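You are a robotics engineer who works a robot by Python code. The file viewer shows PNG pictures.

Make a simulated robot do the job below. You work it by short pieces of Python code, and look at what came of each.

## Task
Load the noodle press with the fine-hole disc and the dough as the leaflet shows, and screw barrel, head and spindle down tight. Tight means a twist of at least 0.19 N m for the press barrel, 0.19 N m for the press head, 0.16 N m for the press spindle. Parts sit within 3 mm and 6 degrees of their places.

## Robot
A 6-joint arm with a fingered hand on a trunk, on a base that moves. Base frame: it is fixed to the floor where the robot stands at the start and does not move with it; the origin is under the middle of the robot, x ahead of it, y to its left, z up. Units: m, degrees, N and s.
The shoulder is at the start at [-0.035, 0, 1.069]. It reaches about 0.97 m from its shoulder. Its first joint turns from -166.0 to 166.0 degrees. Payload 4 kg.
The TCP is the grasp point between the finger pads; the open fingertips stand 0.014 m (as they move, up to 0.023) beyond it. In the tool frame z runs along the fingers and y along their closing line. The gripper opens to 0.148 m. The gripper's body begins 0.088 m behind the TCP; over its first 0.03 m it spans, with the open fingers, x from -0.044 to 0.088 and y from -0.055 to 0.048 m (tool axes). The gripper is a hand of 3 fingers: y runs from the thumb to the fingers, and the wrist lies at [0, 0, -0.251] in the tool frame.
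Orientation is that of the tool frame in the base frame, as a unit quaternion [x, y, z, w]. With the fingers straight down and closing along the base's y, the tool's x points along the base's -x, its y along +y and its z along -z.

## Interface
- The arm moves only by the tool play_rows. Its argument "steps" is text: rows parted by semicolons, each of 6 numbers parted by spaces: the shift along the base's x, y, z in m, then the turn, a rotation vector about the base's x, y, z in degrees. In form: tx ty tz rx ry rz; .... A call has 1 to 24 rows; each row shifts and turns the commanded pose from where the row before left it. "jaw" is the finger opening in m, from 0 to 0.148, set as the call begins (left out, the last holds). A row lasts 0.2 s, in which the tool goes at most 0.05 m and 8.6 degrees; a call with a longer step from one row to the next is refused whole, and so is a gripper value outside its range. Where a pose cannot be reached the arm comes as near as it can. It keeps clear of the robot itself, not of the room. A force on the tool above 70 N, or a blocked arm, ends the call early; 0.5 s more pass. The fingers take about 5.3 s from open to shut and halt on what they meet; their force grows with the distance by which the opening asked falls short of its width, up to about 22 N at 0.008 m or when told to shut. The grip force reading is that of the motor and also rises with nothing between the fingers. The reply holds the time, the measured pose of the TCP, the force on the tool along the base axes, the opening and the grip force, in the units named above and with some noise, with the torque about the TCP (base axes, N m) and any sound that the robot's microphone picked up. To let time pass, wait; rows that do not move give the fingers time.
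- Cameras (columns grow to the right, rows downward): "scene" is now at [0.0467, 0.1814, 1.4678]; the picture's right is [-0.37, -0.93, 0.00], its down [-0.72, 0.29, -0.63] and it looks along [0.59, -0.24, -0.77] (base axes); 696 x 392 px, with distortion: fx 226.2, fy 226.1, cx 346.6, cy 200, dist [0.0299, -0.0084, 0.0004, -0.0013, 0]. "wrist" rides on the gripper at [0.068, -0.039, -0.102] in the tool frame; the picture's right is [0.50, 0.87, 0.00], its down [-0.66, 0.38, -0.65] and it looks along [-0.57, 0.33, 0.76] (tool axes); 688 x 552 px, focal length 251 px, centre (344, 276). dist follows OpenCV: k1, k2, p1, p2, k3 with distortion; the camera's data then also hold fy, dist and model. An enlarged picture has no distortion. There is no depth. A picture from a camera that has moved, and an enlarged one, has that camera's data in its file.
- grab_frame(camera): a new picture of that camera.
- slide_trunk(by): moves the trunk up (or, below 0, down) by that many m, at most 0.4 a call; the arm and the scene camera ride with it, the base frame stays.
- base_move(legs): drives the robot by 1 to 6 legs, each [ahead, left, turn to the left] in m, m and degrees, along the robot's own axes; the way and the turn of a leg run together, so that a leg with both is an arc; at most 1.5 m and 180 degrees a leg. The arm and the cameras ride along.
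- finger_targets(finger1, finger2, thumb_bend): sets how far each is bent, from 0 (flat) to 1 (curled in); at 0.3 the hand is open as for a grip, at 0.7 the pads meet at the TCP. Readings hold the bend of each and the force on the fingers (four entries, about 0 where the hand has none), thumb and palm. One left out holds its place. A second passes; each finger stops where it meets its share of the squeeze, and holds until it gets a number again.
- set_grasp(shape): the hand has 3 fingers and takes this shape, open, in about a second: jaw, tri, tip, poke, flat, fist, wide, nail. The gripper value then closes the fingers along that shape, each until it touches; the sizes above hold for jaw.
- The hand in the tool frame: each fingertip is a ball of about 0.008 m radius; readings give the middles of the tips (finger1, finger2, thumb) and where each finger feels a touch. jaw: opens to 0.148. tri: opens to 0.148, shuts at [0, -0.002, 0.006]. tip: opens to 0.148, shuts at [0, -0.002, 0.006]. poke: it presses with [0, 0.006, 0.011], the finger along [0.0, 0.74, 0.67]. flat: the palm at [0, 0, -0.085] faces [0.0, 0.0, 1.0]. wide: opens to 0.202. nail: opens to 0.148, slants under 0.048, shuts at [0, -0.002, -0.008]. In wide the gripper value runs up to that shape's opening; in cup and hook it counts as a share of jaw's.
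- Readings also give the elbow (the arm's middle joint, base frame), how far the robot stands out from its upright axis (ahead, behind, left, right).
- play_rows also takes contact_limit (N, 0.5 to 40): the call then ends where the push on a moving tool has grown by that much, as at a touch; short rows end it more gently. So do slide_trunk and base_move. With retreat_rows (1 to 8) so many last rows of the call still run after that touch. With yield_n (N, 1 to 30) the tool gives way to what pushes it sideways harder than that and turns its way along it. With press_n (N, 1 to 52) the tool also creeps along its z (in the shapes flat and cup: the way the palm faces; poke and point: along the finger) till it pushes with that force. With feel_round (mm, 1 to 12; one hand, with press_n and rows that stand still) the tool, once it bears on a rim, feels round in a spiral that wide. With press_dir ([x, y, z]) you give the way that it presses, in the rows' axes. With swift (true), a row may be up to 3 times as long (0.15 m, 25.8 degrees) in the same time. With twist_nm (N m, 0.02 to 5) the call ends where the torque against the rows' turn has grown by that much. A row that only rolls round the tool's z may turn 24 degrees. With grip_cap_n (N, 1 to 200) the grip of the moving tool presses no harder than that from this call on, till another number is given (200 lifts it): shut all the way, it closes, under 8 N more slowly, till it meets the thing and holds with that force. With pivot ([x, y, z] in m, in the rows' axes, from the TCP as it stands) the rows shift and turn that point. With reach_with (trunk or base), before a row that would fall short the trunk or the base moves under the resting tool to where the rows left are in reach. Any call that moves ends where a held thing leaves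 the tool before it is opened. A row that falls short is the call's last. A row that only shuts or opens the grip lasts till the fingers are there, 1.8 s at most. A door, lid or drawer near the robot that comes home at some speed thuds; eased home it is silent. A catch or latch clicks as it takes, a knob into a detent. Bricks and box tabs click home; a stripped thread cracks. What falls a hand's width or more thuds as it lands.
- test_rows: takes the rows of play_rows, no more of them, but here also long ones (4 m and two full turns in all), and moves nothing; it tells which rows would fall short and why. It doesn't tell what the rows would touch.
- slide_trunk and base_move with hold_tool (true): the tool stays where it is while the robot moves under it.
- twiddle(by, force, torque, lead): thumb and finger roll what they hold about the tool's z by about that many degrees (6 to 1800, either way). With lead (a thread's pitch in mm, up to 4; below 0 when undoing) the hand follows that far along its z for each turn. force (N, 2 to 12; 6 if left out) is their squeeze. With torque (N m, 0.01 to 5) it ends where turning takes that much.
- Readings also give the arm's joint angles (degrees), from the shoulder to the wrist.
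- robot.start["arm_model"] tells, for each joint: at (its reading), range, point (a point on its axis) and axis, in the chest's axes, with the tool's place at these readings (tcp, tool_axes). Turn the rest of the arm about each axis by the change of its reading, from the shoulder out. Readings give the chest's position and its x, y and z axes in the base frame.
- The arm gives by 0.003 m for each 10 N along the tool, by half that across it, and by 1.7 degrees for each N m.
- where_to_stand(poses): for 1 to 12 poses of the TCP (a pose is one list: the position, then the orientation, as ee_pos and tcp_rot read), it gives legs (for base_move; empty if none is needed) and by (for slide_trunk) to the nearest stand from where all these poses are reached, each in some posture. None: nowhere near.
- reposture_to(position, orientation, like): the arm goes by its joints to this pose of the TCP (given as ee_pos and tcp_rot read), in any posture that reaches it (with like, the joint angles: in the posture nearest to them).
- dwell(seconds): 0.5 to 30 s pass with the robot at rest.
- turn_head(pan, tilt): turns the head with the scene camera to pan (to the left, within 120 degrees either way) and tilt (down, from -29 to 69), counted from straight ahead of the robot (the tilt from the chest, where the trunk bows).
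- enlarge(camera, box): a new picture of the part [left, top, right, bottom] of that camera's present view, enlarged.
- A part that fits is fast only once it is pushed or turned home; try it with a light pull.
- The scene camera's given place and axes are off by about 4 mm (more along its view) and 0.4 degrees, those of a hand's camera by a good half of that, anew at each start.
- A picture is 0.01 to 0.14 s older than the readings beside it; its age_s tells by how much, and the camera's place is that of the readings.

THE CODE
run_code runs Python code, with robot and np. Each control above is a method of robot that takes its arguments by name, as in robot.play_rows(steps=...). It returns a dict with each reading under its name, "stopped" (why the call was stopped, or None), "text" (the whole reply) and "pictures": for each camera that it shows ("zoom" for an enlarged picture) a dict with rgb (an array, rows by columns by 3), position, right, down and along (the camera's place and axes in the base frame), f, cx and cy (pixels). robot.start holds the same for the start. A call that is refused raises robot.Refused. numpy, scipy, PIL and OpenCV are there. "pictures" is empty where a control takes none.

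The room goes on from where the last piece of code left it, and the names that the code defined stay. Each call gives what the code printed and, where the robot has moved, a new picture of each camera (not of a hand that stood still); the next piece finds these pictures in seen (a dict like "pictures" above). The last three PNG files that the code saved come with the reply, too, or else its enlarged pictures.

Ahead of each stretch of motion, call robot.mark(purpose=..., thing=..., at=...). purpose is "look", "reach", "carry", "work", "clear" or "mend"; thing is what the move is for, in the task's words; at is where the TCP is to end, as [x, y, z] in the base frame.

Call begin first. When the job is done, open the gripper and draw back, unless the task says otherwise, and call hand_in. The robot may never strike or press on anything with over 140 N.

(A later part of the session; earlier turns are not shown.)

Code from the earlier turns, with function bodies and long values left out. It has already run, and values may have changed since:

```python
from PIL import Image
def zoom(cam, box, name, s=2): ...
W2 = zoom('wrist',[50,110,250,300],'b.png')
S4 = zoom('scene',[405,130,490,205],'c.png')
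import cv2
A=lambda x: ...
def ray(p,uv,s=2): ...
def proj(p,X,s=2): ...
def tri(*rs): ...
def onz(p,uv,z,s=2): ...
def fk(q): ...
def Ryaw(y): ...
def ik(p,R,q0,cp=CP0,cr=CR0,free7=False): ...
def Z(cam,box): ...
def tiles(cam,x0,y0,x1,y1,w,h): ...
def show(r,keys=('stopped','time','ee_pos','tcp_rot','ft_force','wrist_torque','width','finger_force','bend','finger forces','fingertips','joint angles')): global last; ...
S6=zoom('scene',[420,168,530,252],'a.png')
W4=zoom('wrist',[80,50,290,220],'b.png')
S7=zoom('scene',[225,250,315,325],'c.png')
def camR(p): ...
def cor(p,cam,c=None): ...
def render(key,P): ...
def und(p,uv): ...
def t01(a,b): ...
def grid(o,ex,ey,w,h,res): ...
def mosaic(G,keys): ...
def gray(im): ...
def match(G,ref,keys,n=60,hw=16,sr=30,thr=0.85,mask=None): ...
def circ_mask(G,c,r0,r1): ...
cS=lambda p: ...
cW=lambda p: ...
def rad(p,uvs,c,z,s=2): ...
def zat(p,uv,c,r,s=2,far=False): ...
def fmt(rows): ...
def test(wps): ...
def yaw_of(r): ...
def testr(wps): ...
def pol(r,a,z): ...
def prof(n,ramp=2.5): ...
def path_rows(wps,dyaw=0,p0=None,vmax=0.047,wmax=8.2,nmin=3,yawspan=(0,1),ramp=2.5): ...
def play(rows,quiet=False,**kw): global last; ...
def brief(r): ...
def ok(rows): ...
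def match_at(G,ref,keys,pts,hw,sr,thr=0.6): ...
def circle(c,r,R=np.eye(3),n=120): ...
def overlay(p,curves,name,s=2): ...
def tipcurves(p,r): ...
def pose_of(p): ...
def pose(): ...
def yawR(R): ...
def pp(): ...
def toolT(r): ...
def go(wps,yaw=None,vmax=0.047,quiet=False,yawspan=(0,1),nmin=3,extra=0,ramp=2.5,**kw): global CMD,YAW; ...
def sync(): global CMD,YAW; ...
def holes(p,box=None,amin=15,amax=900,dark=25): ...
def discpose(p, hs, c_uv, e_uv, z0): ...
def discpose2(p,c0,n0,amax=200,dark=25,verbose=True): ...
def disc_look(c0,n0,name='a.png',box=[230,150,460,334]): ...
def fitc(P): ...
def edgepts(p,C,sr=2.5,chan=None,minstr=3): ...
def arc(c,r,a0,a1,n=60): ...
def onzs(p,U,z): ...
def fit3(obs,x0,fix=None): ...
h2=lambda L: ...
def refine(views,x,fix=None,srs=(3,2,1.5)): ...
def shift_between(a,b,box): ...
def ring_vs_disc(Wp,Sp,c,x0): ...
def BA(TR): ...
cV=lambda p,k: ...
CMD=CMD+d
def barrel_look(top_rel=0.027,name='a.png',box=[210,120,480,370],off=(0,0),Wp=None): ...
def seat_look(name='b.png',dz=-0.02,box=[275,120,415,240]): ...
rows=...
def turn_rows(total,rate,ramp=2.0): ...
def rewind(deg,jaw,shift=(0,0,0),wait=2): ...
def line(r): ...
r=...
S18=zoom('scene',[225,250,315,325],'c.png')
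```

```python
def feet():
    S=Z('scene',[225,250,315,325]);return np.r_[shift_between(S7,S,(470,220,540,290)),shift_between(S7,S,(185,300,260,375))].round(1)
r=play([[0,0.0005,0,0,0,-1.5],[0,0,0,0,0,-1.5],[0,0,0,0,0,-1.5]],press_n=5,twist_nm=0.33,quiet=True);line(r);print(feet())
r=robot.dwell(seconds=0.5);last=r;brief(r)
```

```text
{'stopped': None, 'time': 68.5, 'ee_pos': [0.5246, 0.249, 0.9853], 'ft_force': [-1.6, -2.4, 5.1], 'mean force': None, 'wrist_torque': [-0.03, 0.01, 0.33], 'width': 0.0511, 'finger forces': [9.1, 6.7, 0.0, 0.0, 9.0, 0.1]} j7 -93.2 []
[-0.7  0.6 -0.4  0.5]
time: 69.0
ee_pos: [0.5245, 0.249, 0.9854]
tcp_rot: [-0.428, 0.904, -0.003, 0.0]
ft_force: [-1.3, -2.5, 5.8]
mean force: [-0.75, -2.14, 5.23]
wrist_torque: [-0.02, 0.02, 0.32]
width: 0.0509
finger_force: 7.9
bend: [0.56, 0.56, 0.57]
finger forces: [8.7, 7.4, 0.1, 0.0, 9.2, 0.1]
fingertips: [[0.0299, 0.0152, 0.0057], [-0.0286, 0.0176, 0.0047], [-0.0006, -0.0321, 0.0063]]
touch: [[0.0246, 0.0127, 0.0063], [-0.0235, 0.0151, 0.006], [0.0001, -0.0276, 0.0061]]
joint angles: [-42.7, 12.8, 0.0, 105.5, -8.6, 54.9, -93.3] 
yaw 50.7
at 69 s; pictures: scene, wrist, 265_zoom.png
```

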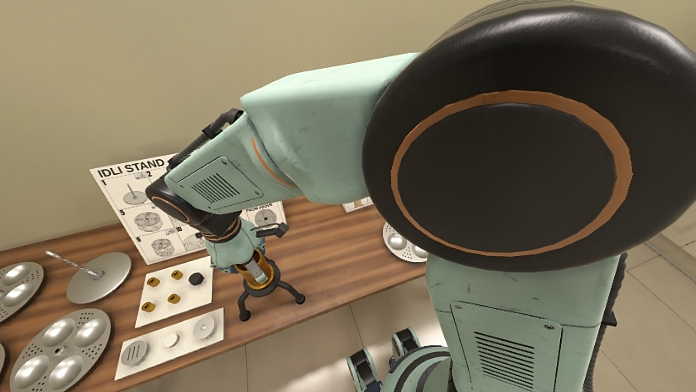

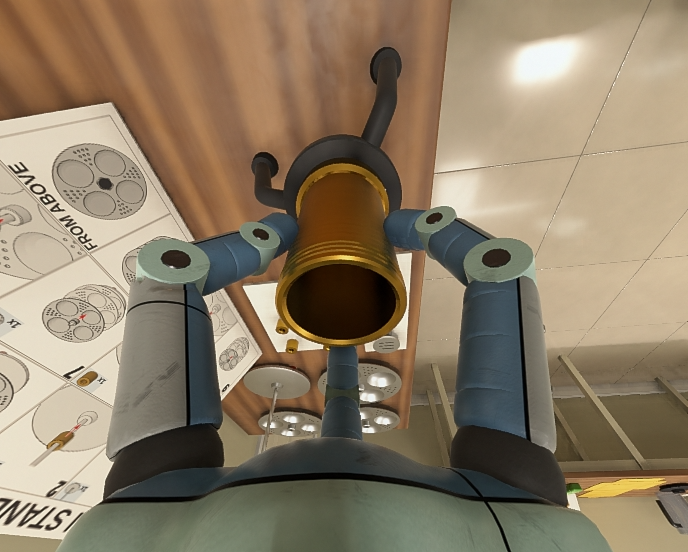

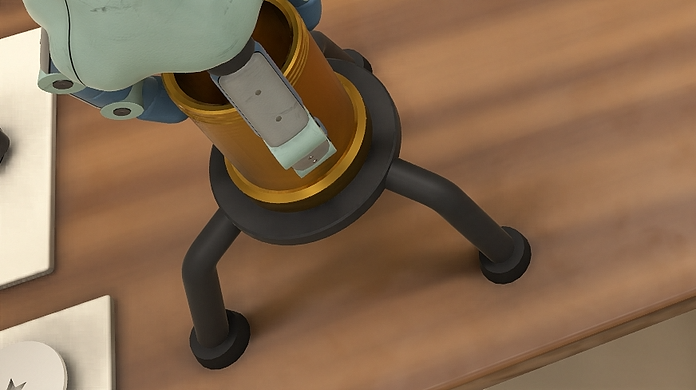

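```python
DOU,e=tri(ray(cV(S4,'s0'),(524,318)),ray(cV(W4,'w1'),(1024,921)),ray(cV(S6,'s1'),(494,289)));print(DOU,e)
PIS,e=tri(ray(cV(S4,'s0'),(697,505)),ray(cV(W2,'w0'),(891,636)),ray(cV(W4,'w1'),(1089,445)),ray(cV(S6,'s1'),(684,502)));print(PIS,e)
HEAD,e=tri(ray(cV(W2,'w0'),(441,591)),ray(cV(W4,'w1'),(448,361)),ray(cV(S6,'s1'),(829,312)));print(HEAD,e)
robot.mark(purpose='clear',thing='press barrel',at=[0.5245,0.248,1.045])
r=play([[0]*6]*2,jaw=0.066,grip_cap_n=200,quiet=True);line(r)
YAW=50.4;sync();print(CMD,YAW)
W28,y1,y2=barrel_look(top_rel=0.030)
BTOP=CMD+y1[:3]-pose_of(W28)[0];print('bore edge',BTOP)
robot.mark(purpose='reach',thing='dough',at=[DOU[0],DOU[1],DOU[2]])
go([CMD+A([0,0,0.03]),CMD+A([0,0,0.056]),[0.532,0.19,1.05],[0.575,-0.28,0.99],[DOU[0],DOU[1]+0.004,0.94],[DOU[0],DOU[1],0.915],[DOU[0],DOU[1],0.882]],yaw=-33,vmax=0.047,yawspan=(0.07,0.88))
t,Rt=pp()
W29=zoom('wrist',[230,140,460,324],'a.png')
overlay(cW(W29),[circle(DOU,0.0174)],'a.png')
```

```text
[ 0.5825 -0.4013  0.8628] [0.0002, 0.0004, 0.0002]
[ 0.4872 -0.4193  0.8415] [0.0001, 0.0001, 0.0001, 0.0]
[ 0.537 -0.534  0.841] [0.0002, 0.0002, 0.0001]
{'stopped': None, 'time': 70.6, 'ee_pos': [0.5245, 0.249, 0.9854], 'ft_force': [-0.8, -0.7, 0.4], 'mean force': [-0.26, -0.16, 0.61], 'wrist_torque': [0.0, -0.01, 0.01], 'width': 0.0663, 'finger forces': [0.0, 0.0, 0.0, 0.1, 0.0, 0.0]} j7 -93.3 []
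[0.5251 0.2482 0.9864] 50.58851573947924
top rel [-0.0006 -0.0003  0.0295] tool [ 0.0007  0.0001 -0.0295] 0.064 collar rel [-0.0006 -0.0002 -0.0592] tool [0.0003 0.0007 0.0592] 0.026 lean deg [ 0.02 -0.06]
bore edge [0.5245 0.2479 1.0158]
time: 75.0
ee_pos: [0.5819, -0.4002, 0.8782]
tcp_rot: [0.289, 0.957, -0.002, -0.002]
ft_force: [0.2, 0.2, -1.0]
wrist_torque: [0.02, 0.02, 0.02]
width: 0.0663
finger_force: 0.1
bend: [0.52, 0.52, 0.52]
finger forces: [0.0, 0.0, 0.0, 0.1, 0.1, 0.1]
fingertips: [[0.0363, 0.0202, 0.0065], [-0.0356, 0.0203, 0.0042], [-0.0007, -0.0415, 0.0058]]
joint angles: [41.1, 31.7, 0.0, 93.6, 8.2, 47.8, -102.7]
joints allow a turn about the tool's z of: [270.0, -70.0] 
yaw -33.6
TCP [ 0.5816 -0.4015  0.879 ] yaw -33.6 axis deg [-0.37 -0.2 ]
a.png (552, 688, 3) {'f': 751.4, 'cx': 341.0, 'cy': 407.6}
at 75 s; pictures: scene, wrist, a.png
```

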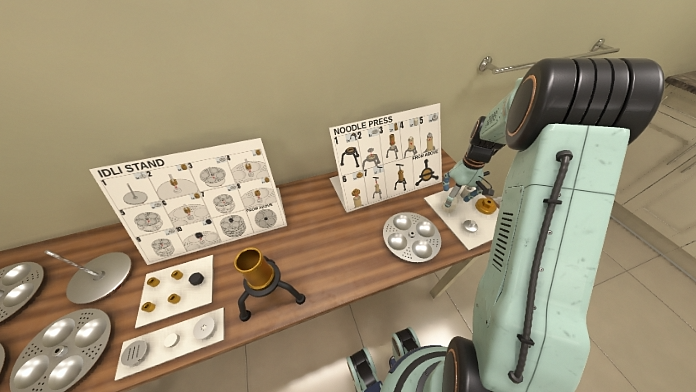

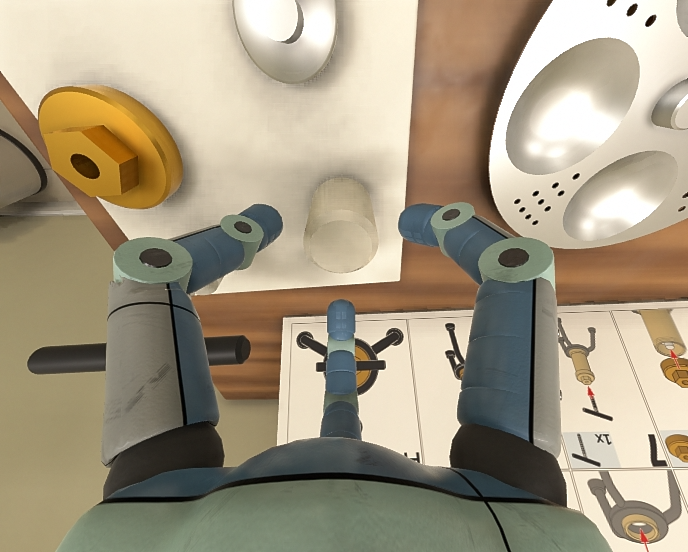

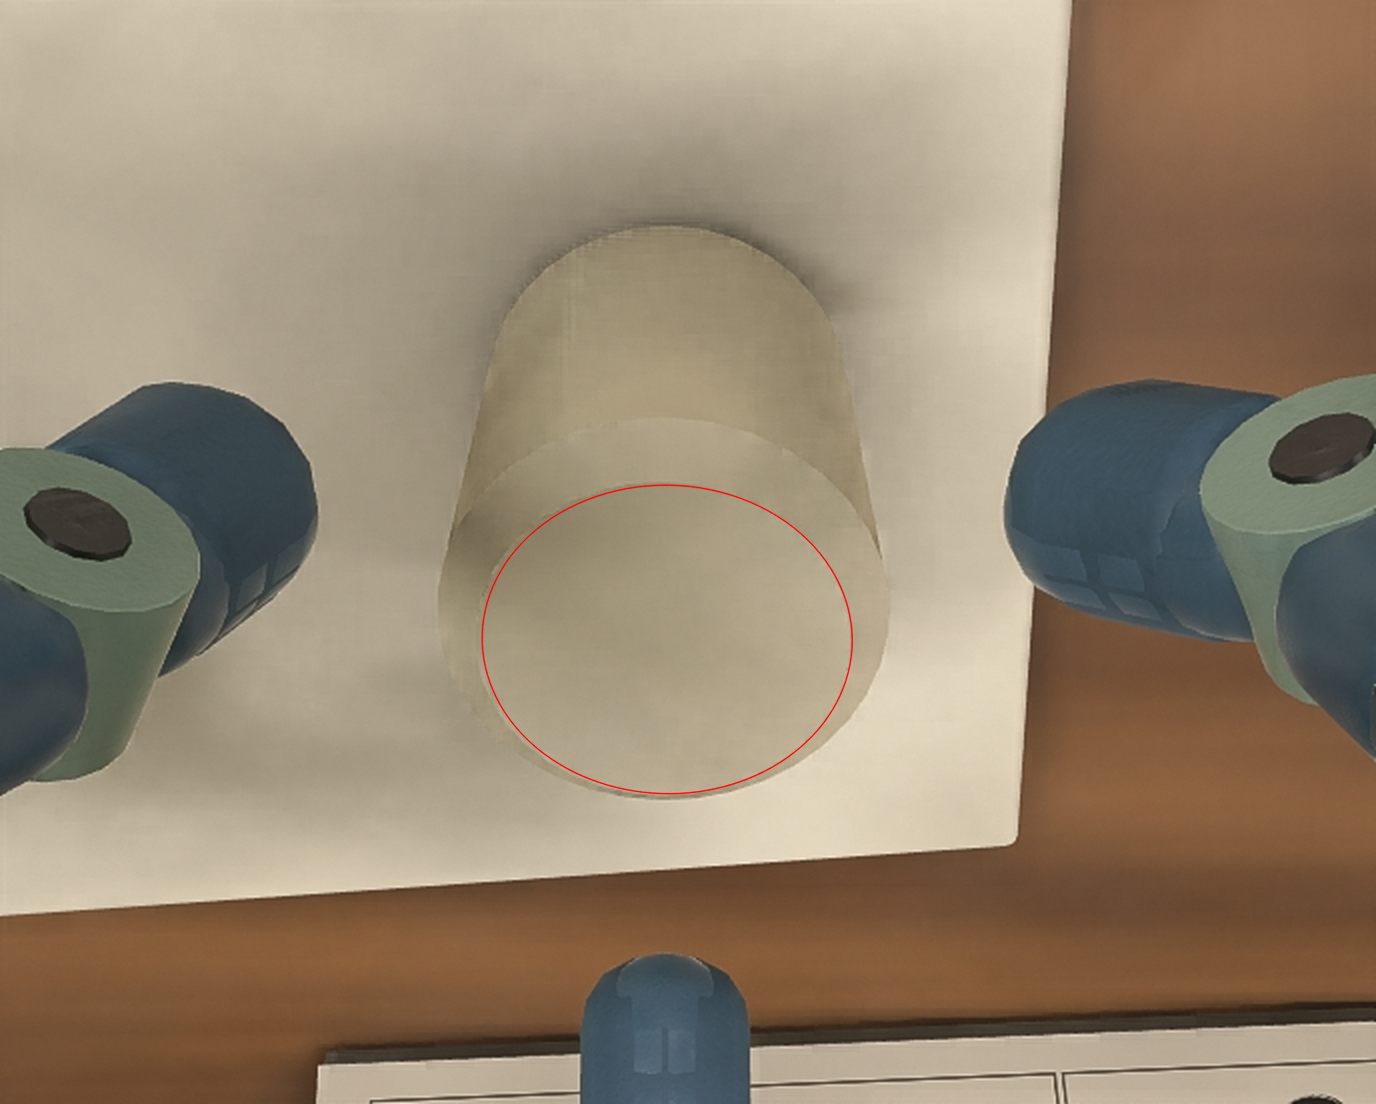

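```python
sync()
Wh=Z('wrist',[20,70,200,214]);Wb=Z('wrist',[10,250,270,458]);Wpi=Z('wrist',[215,0,355,112])
p=cW(W29)
d1,e=fit3([(p,h2([(478,630),(852,635),(663,482),(665,795)]))],[*DOU,0.0174],fix={2:DOU[2]});print(d1-np.r_[t,0],e)
d2,e=fit3([(p,h2([(438,605),(890,605),(663,418),(560,440),(780,443)]))],[*DOU,0.0215],fix={0:d1[0]});print(d2-np.r_[t,0],e)
print('bottom',zat(p,(665,226),d2,d2[3])-t[2])
tgt=CMD+(d1[:3]-t)+A([0,0,-0.002])
go([tgt],vmax=0.007,jaw=0.049,quiet=True);line(last)
r=play([[0]*6]*3,jaw=0.037,grip_cap_n=3)
t,Rt=pp()
W30=zoom('wrist',[230,140,460,324],'a.png')
```

```text
[ 0.0009  0.0001 -0.0162  0.0176] 0.024
[ 0.0009 -0.     -0.0202  0.0217] 0.043
bottom -0.0677122158240655
{'stopped': None, 'time': 76.3, 'ee_pos': [0.5828, -0.4023, 0.8623], 'ft_force': [-0.3, -0.5, -0.1], 'mean force': None, 'wrist_torque': [0.0, 0.02, -0.02], 'width': 0.0484, 'finger forces': [0.0, 0.1, 0.1, 0.1, 0.0, 0.1]} j7 -102.9 []
time: 77.4
ee_pos: [0.5827, -0.4024, 0.8624]
tcp_rot: [0.289, 0.957, -0.002, -0.002]
ft_force: [-1.1, -0.6, 0.2]
mean force: [0.0, -0.15, 0.18]
wrist_torque: [-0.01, 0.0, -0.01]
width: 0.0396
finger_force: 2.6
bend: [0.59, 0.6, 0.59]
finger forces: [2.8, 2.0, 0.0, 0.0, 2.6, 0.0]
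fingertips: [[0.0245, 0.0138, 0.0062], [-0.025, 0.0147, 0.0058], [-0.0003, -0.0282, 0.0054]]
touch: [[0.0182, 0.013, 0.0061], [-0.0176, 0.0106, 0.0064], [0.0004, -0.0203, 0.0057]]
joint angles: [40.9, 33.3, 0.0, 93.8, 8.5, 45.9, -102.9]
joints allow a turn about the tool's z of: [270.0, -70.0] 
yaw -33.6
TCP [ 0.5814 -0.402   0.8622] yaw -33.6 axis deg [-0.4  -0.04]
a.png (552, 688, 3) {'f': 751.4, 'cx': 341.0, 'cy': 407.6}
at 77 s; pictures: scene, wrist, a.png
```

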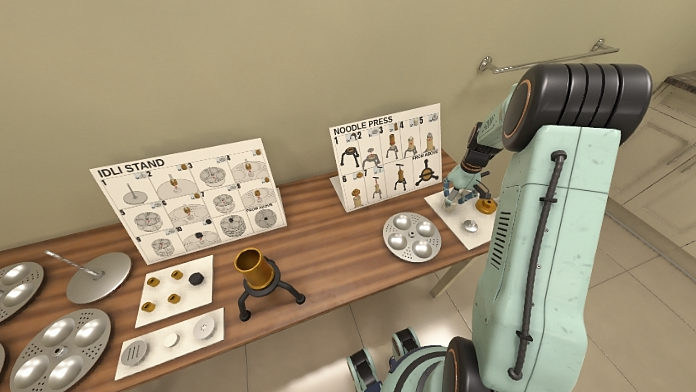

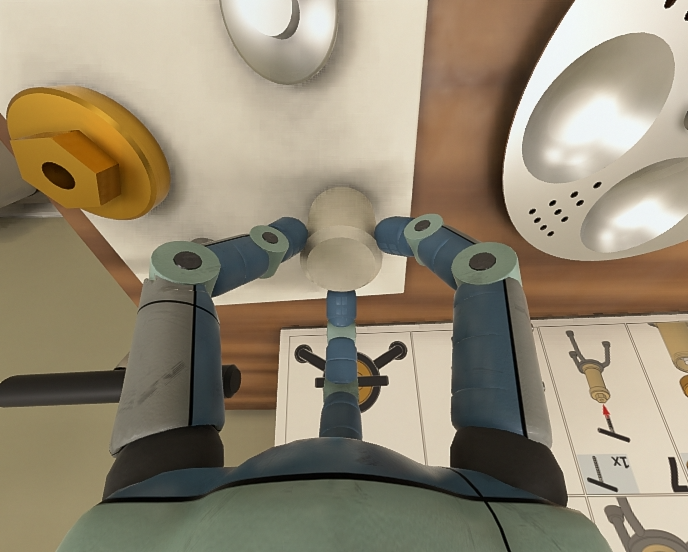

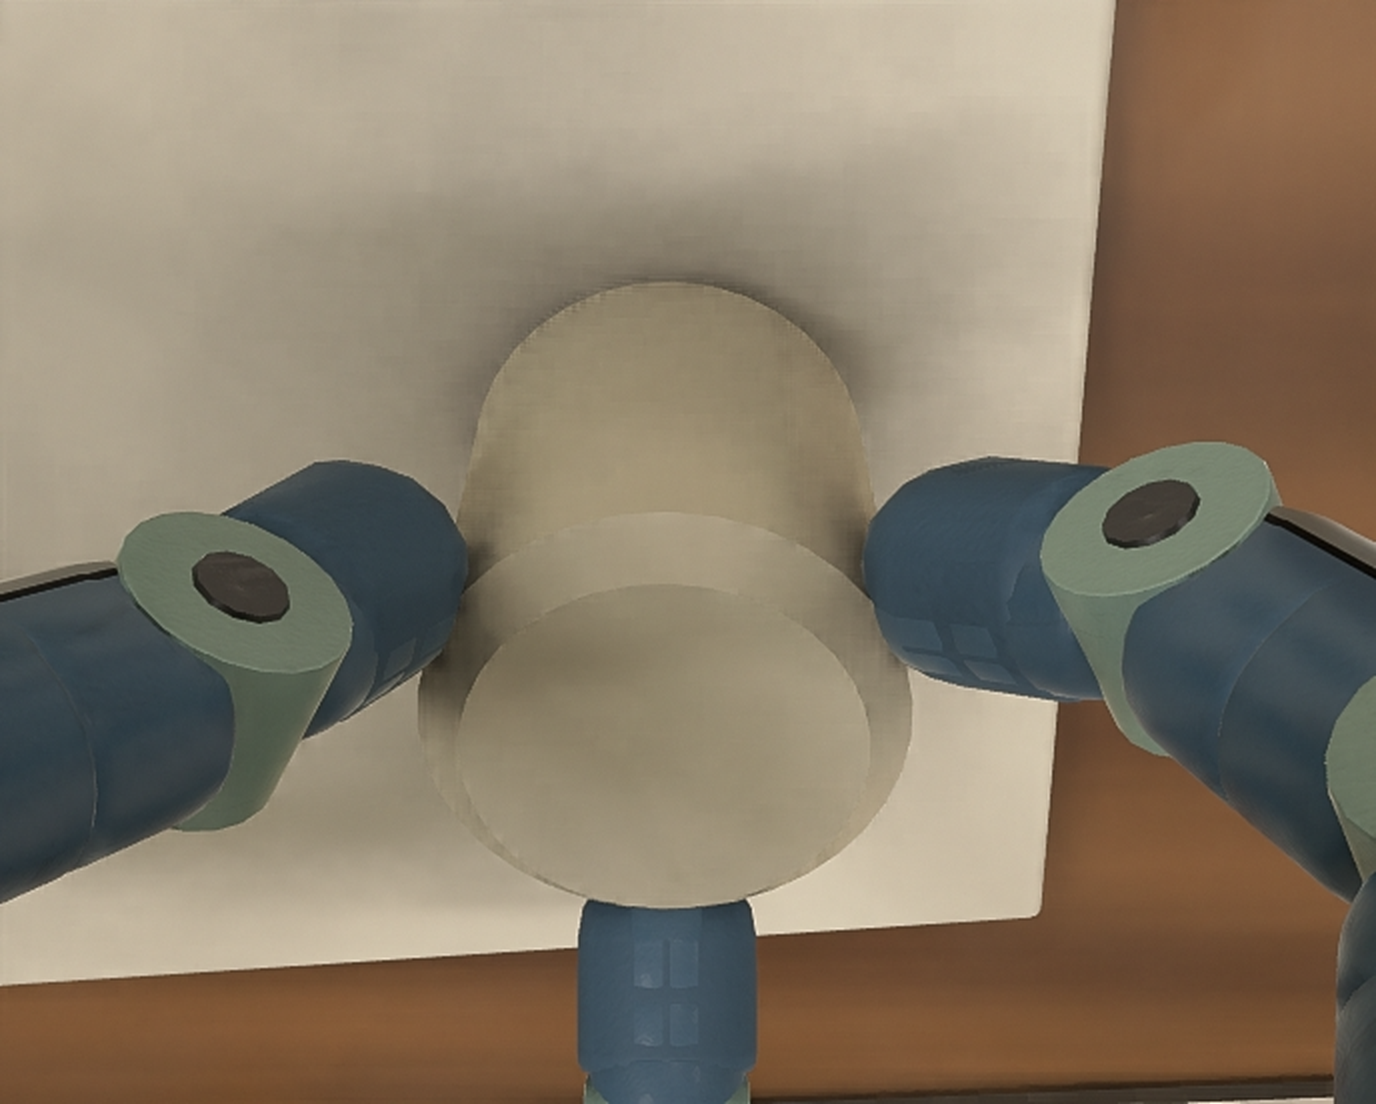

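```python
def dough_look(z=-0.001,name='a.png'):
    Wp=Z('wrist',[230,140,460,324]);t,Rt=pose_of(Wp);p=cW(Wp);az=yawR(Rt)+210
    d2,e=refine([(p,[(az-35,az+35),(az+85,az+140),(az-140,az-85)])],np.r_[t+Rt@A([0,0,z+0.004]),0.0217],fix={3:0.0217},srs=(7,4,2,1.5))
    print('dough shoulder tool',Rt.T@(d2[:3]-t),'rel',d2[:3]-t,e)
    overlay(p,[circle(d2[:3],d2[3]),circle(d2[:3]-A([0,0,0.0475]),d2[3])],name);return Wp,d2
_,da=dough_look();ta=t
robot.mark(purpose='carry',thing='dough',at=[0.5245,0.2479,1.032])
go([CMD+A([0,0,0.014])],vmax=0.008,quiet=True);line(last)
Wq,db=dough_look();tb=pose_of(Wq)[0]
if not last['stopped'] and abs((db[2]-tb[2])-(da[2]-ta[2]))<0.0012 and min(last['finger forces'][i] for i in (0,1,4))>1.5:
    go([CMD+A([0,0.002,0.06]),[0.585,-0.30,1.02],[0.55,0.12,1.092],[0.526,0.238,1.091],[0.5245,0.2479,1.079]],yaw=90,vmax=0.04,yawspan=(0.08,1),ramp=3)
    t,Rt=pp()
    W31,d2=dough_look()
    S19=zoom('scene',[205,225,295,300],'c.png')
```

```text
dough shoulder tool [-0.0008  0.0007  0.0039] rel [ 0.001   0.0002 -0.0039] 0.021
{'stopped': None, 'time': 78.5, 'ee_pos': [0.5823, -0.3999, 0.8751], 'ft_force': [0.3, -0.7, -1.0], 'mean force': None, 'wrist_torque': [0.03, 0.01, 0.02], 'width': 0.0399, 'finger forces': [2.7, 1.9, 0.1, 0.0, 2.4, 0.0]} j7 -102.7 []
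dough shoulder tool [-0.0009  0.0007  0.0041] rel [ 0.0012  0.0001 -0.0041] 0.037
time: 83.5
ee_pos: [0.5236, 0.2483, 1.0794]
tcp_rot: [0.71, -0.704, 0.003, 0.001]
ft_force: [-0.5, 0.3, -0.8]
wrist_torque: [0.04, -0.05, 0.01]
width: 0.0399
finger_force: 3.0
bend: [0.59, 0.6, 0.59]
finger forces: [2.7, 1.9, 0.0, 0.0, 2.4, 0.1]
fingertips: [[0.0245, 0.0138, 0.0062], [-0.025, 0.0147, 0.0058], [-0.0003, -0.0282, 0.0054]]
touch: [[0.0179, 0.0112, 0.0061], [-0.0184, 0.0105, 0.0051], [-0.0003, -0.0209, 0.0057]]
joint angles: [-44.2, 7.4, 0.0, 96.8, -7.8, 69.0, -133.8]
joints allow a turn about the tool's z of: [300.0, -30.0] 
yaw 90.5
TCP [0.5259 0.2485 1.0793] yaw 90.3 axis deg [ 0.23 -0.45]
dough shoulder tool [-0.0011  0.0008  0.0043] rel [-0.0008  0.001  -0.0043] 0.06
c.png (390, 696, 3) {'f': 1182.3, 'cx': 846.9, 'cy': -129.2}
at 83 s; pictures: scene, wrist, a.png, c.png
```

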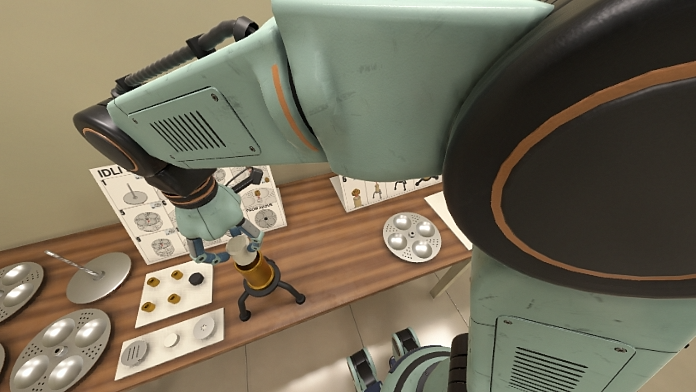

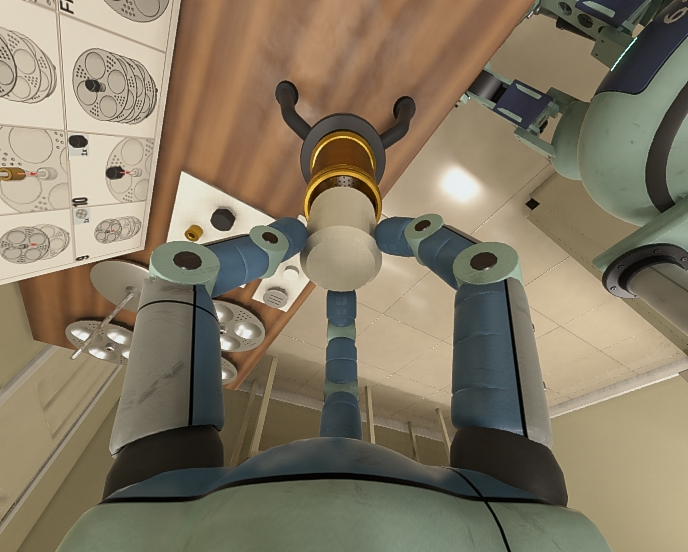

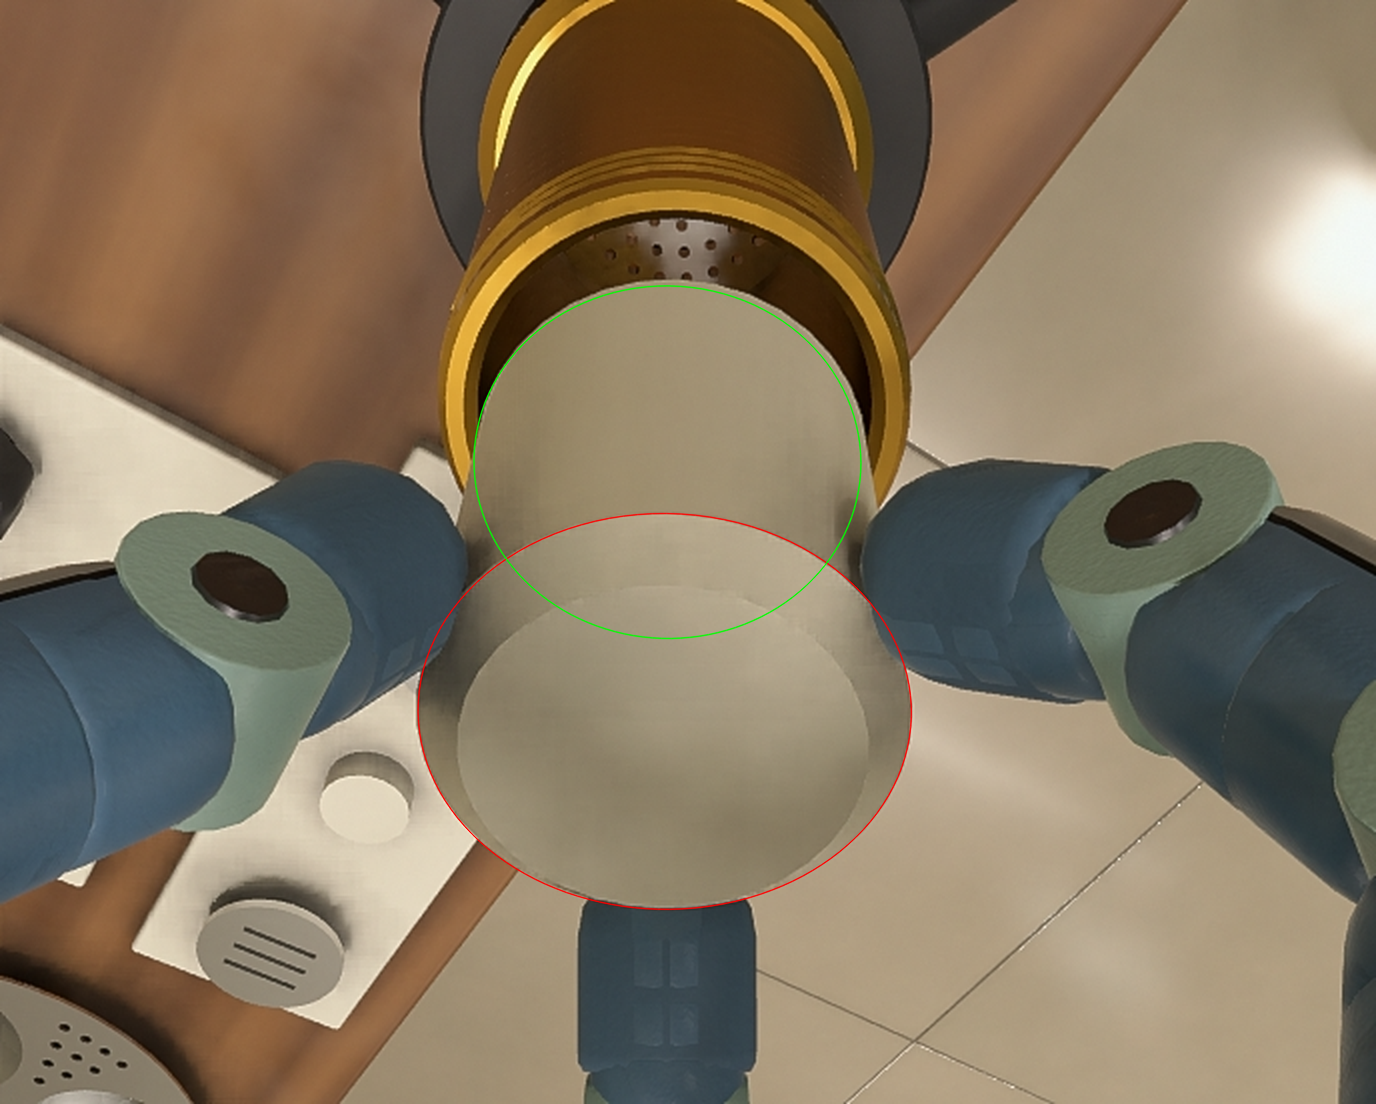

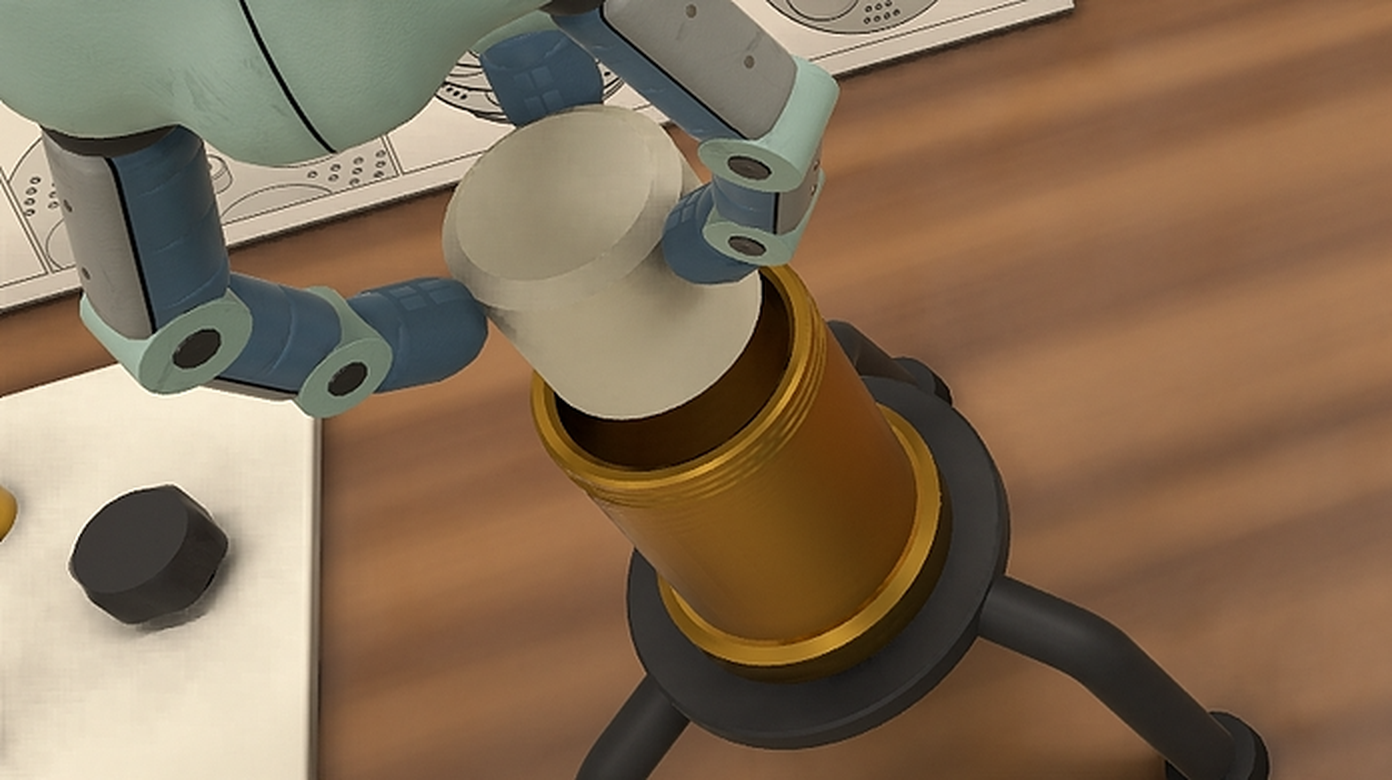

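```python
p=cW(W31);q=cS(S19);t,Rt=pose_of(W31)
bw,e=fit3([(p,h2([(478,400),(872,400),(676,218),(540,265),(810,265)]))],[*BTOP,0.0231],fix={3:0.0231});bw,e=refine([(p,[(215,385)])],bw,fix={3:0.0231},srs=(2,1.5));print('bore rel',bw[:3]-t,e)
dw,e=refine([(p,[(230,370)])],d2-A([0,0,0.0475,0]),fix={3:0.0217,2:d2[2]-0.0475},srs=(4,2,1.5));print('dough low rel',dw[:3]-t,e,'bore-dough',(bw-dw)[:3])
bs,e=fit3([(q,h2([(555,405),(640,470),(790,335),(740,428),(585,452)]))],bw,fix={3:0.0231,2:bw[2]});bs,e=refine([(q,[(120,290)])],bs,fix={3:0.0231,2:bw[2]},srs=(2,1.5));print(e)
ds,e=fit3([(q,h2([(625,418),(570,404),(700,392),(750,335),(761,295)]))],dw,fix={3:0.0217,2:dw[2]});ds,e=refine([(q,[(125,280)])],ds,fix={3:0.0217,2:dw[2]},srs=(2,1.5));print(e,'scene bore-dough',(bs-ds)[:3])
def lateral(dw_,ds_,p,q,at):
    M=[];b=[]
    for d,cam in ((dw_,p),(ds_,q)):
        v=A(at)[:2]-cam['position'][:2];v/=np.linalg.norm(v);n=A([-v[1],v[0]]);M.append(n);b.append(n@d[:2])
    return np.linalg.solve(A(M),A(b))
off=lateral(bw-dw,bs-ds,p,q,bw);print('offset',off)
```

```text
bore rel [-0.0008 -0.0007 -0.0633] 0.028
dough low rel [-0.0009  0.0002 -0.0518] 0.041 bore-dough [ 0.0001 -0.0008 -0.0115]
0.103
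0.042 scene bore-dough [-0.0046 -0.0006 -0.0115]
offset [-0.0009  0.0009]
at 83 s; pictures: none, as the robot has not moved
```

```python
def side_view(q,at,z0,z1,w=0.045,res=0.0001):
    v=A(at)[:2]-q['position'][:2];v/=np.linalg.norm(v);n=A([v[1],-v[0],0])
    u=np.arange(-w,w,res);z=np.arange(z1,z0,-res*2)
    P=A([at[0],at[1],0])+u[None,:,None]*n+z[:,None,None]*A([0,0,1])
    uv=proj(q,P,1).astype(np.float32)
    im=cv2.remap(np.ascontiguousarray(q['rgb']),uv[...,0],uv[...,1],cv2.INTER_CUBIC)
    return im,n
im,n=side_view(q,bw,0.96,1.12);print(n)
im2,n2=side_view(p,bw,0.96,1.12);print(n2)
Image.fromarray(np.hstack([im[:,100:800],im2[:,100:800]])).save('a.png')
```

```text
[ 0.3849 -0.923   0.    ]
[0.8667 0.4988 0.    ]
at 83 s; pictures: a.png
```

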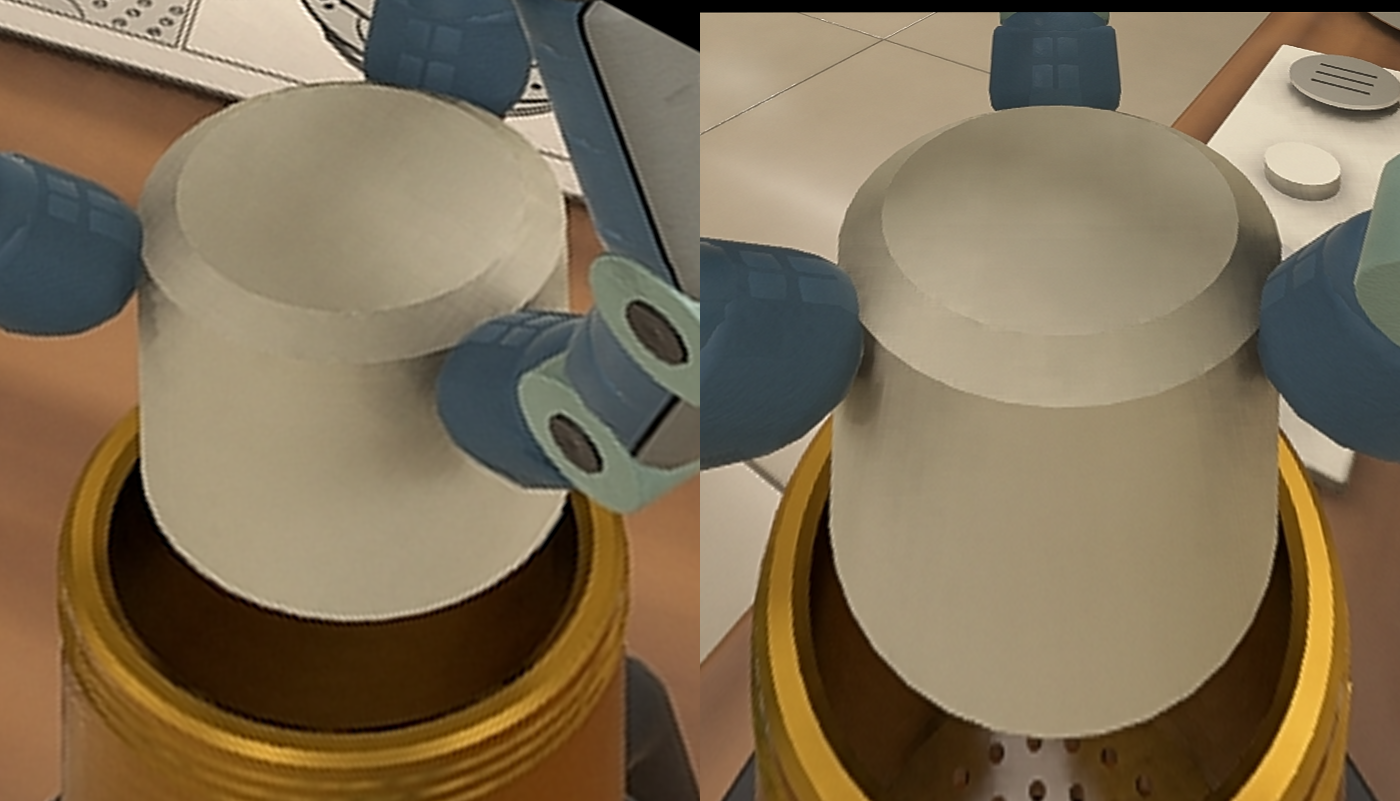

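```python
d=A([-0.0011,0.0008,0])
r=go([CMD+d+A([0,0,-0.004]),CMD+d+A([0,0,-0.0455])],vmax=0.005,contact_limit=3,ramp=1.5)
t,Rt=pp()
W32,d2=dough_look()
S20=Z('scene',[205,225,295,300])
im,n=side_view(cS(S20),bw,0.95,1.11);im2,n2=side_view(cW(W32),bw,0.95,1.11)
Image.fromarray(np.hstack([im[:,100:800],im2[:,100:800]])).save('c.png')
```

```text
time: 86.1
ee_pos: [0.5227, 0.2488, 1.0342]
tcp_rot: [0.709, -0.705, 0.003, 0.001]
ft_force: [-0.5, 0.5, -0.7]
wrist_torque: [-0.01, -0.01, -0.02]
width: 0.0396
finger_force: 3.0
bend: [0.59, 0.6, 0.59]
finger forces: [2.1, 2.2, 0.0, 0.0, 2.5, 0.1]
fingertips: [[0.0245, 0.0138, 0.0062], [-0.0235, 0.013, 0.0074], [-0.0003, -0.0282, 0.0054]]
touch: [[0.0177, 0.0114, 0.0058], [-0.0181, 0.0108, 0.006], [0.0, -0.0217, 0.0065]]
joint angles: [-43.5, 9.4, 0.0, 101.9, -8.1, 61.9, -133.3]
joints allow a turn about the tool's z of: [300.0, -40.0] 
yaw 90.3
TCP [0.5245 0.2477 1.034 ] yaw 90.2 axis deg [ 0.22 -0.4 ]
dough shoulder tool [-0.0006  0.0003  0.0041] rel [-0.0003  0.0006 -0.0041] 0.022
at 86 s; pictures: scene, wrist, a.png, c.png
```

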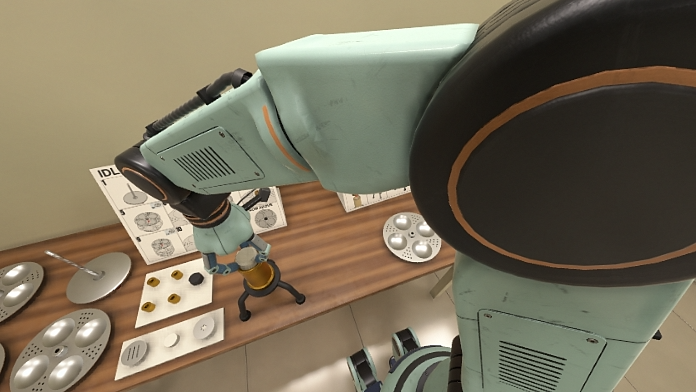

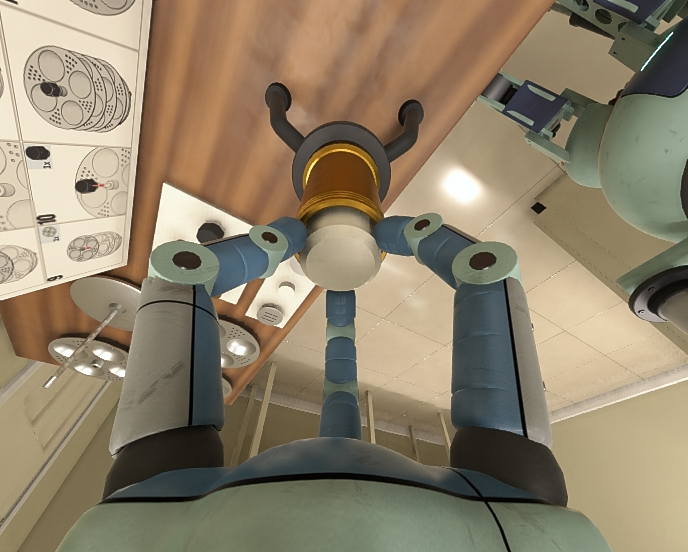

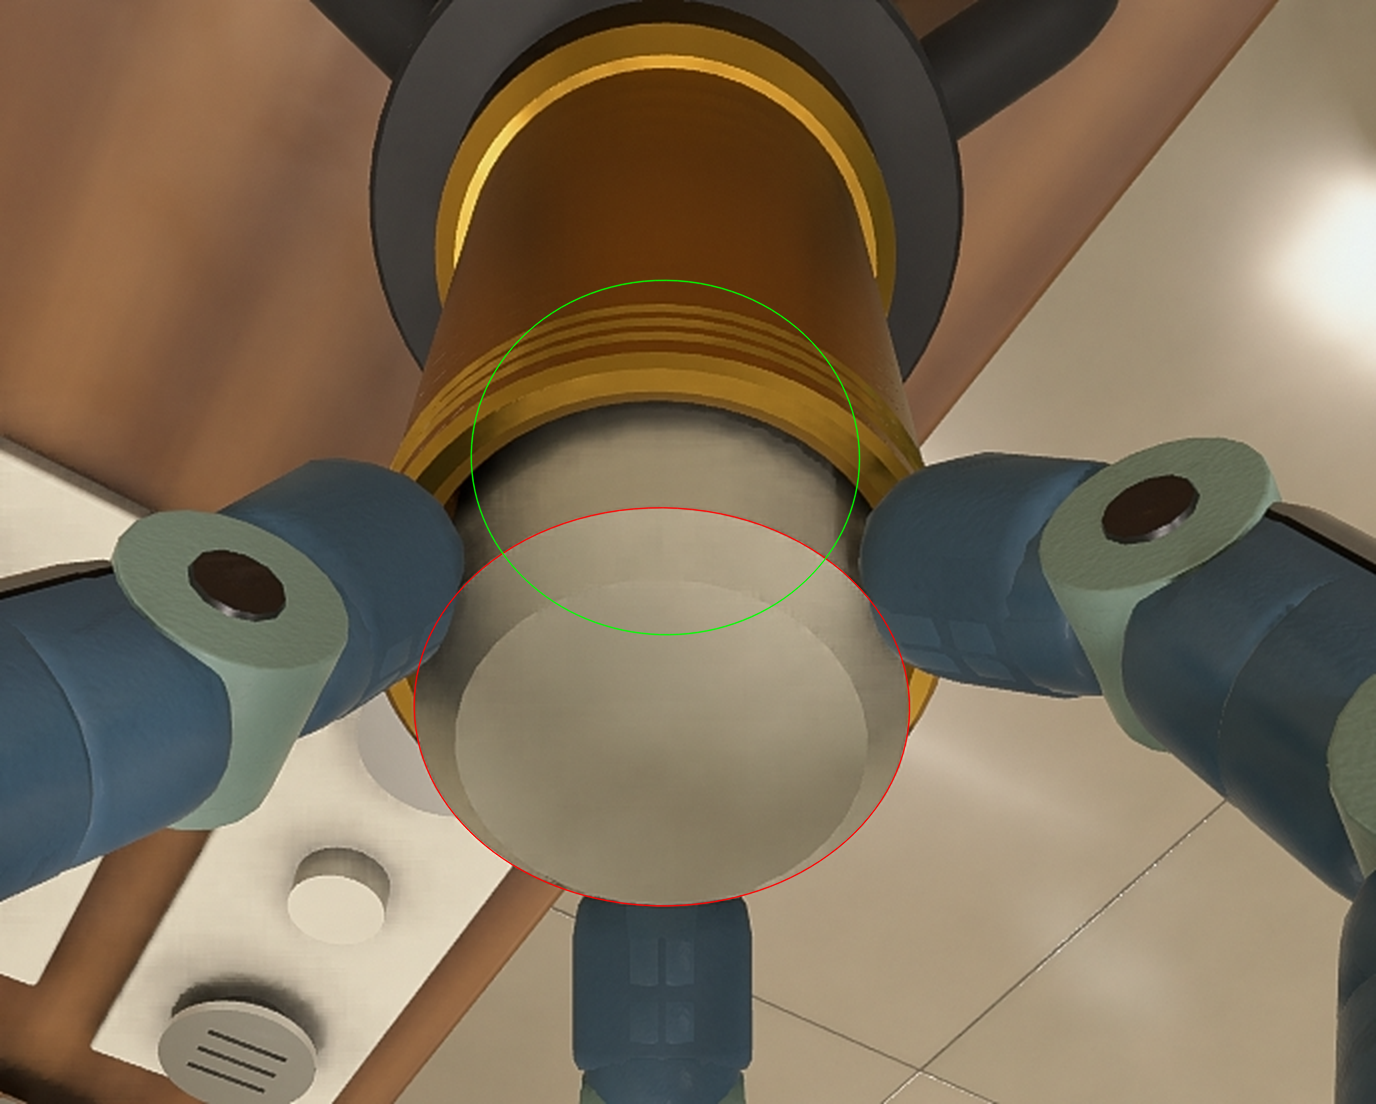

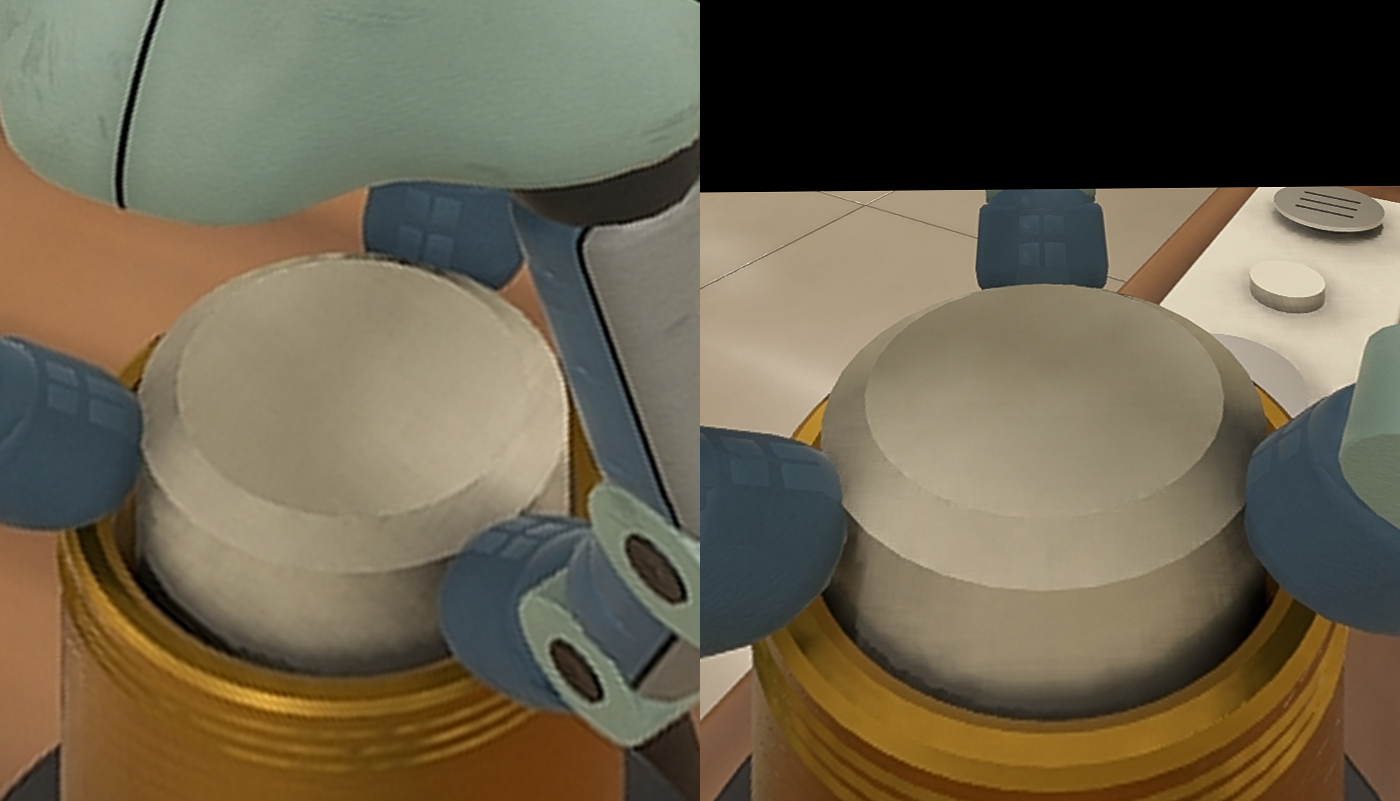

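```python
robot.mark(purpose='clear',thing='dough',at=(CMD+A([0,0,-0.0015])).tolist())
r=play([[0,0,-0.0015,0,0,0],[0]*6],jaw=0.05);CMD=CMD+A([0,0,-0.0015])
t,Rt=pp()
W33,y1,y2=barrel_look(top_rel=-0.017,box=[230,140,460,324],off=(0,0.001))
S21=zoom('scene',[205,225,295,300],'c.png');print(feet())
```

```text
time: 87.0
ee_pos: [0.5235, 0.2479, 1.0326]
tcp_rot: [0.709, -0.705, 0.004, 0.0]
ft_force: [-0.8, -0.5, -0.1]
wrist_torque: [0.01, 0.0, 0.03]
width: 0.0497
finger_force: 0.2
bend: [0.57, 0.57, 0.56]
finger forces: [0.0, 0.0, 0.0, 0.0, 0.1, 0.0]
fingertips: [[0.0274, 0.0163, 0.0062], [-0.0283, 0.0157, 0.0057], [0.0005, -0.0334, 0.0062]]
joint angles: [-43.5, 9.5, 0.0, 102.0, -8.1, 61.6, -133.3]
joints allow a turn about the tool's z of: [300.0, -40.0] 
yaw 90.3
TCP [0.5252 0.2481 1.0339] yaw 90.2 axis deg [ 0.28 -0.35]
top rel [ 0.0007 -0.0004 -0.0163] tool [ 0.0003 -0.0006  0.0163] 0.021 collar rel [ 0.0007 -0.0005 -0.105 ] tool [-0.0001 -0.0002  0.105 ] 0.023 lean deg [-0.01  0.08]
c.png (390, 696, 3) {'f': 1182.3, 'cx': 846.9, 'cy': -129.2}
[-0.1  0.7 -0.   0.6]
at 87 s; pictures: scene, wrist, a.png, c.png
```

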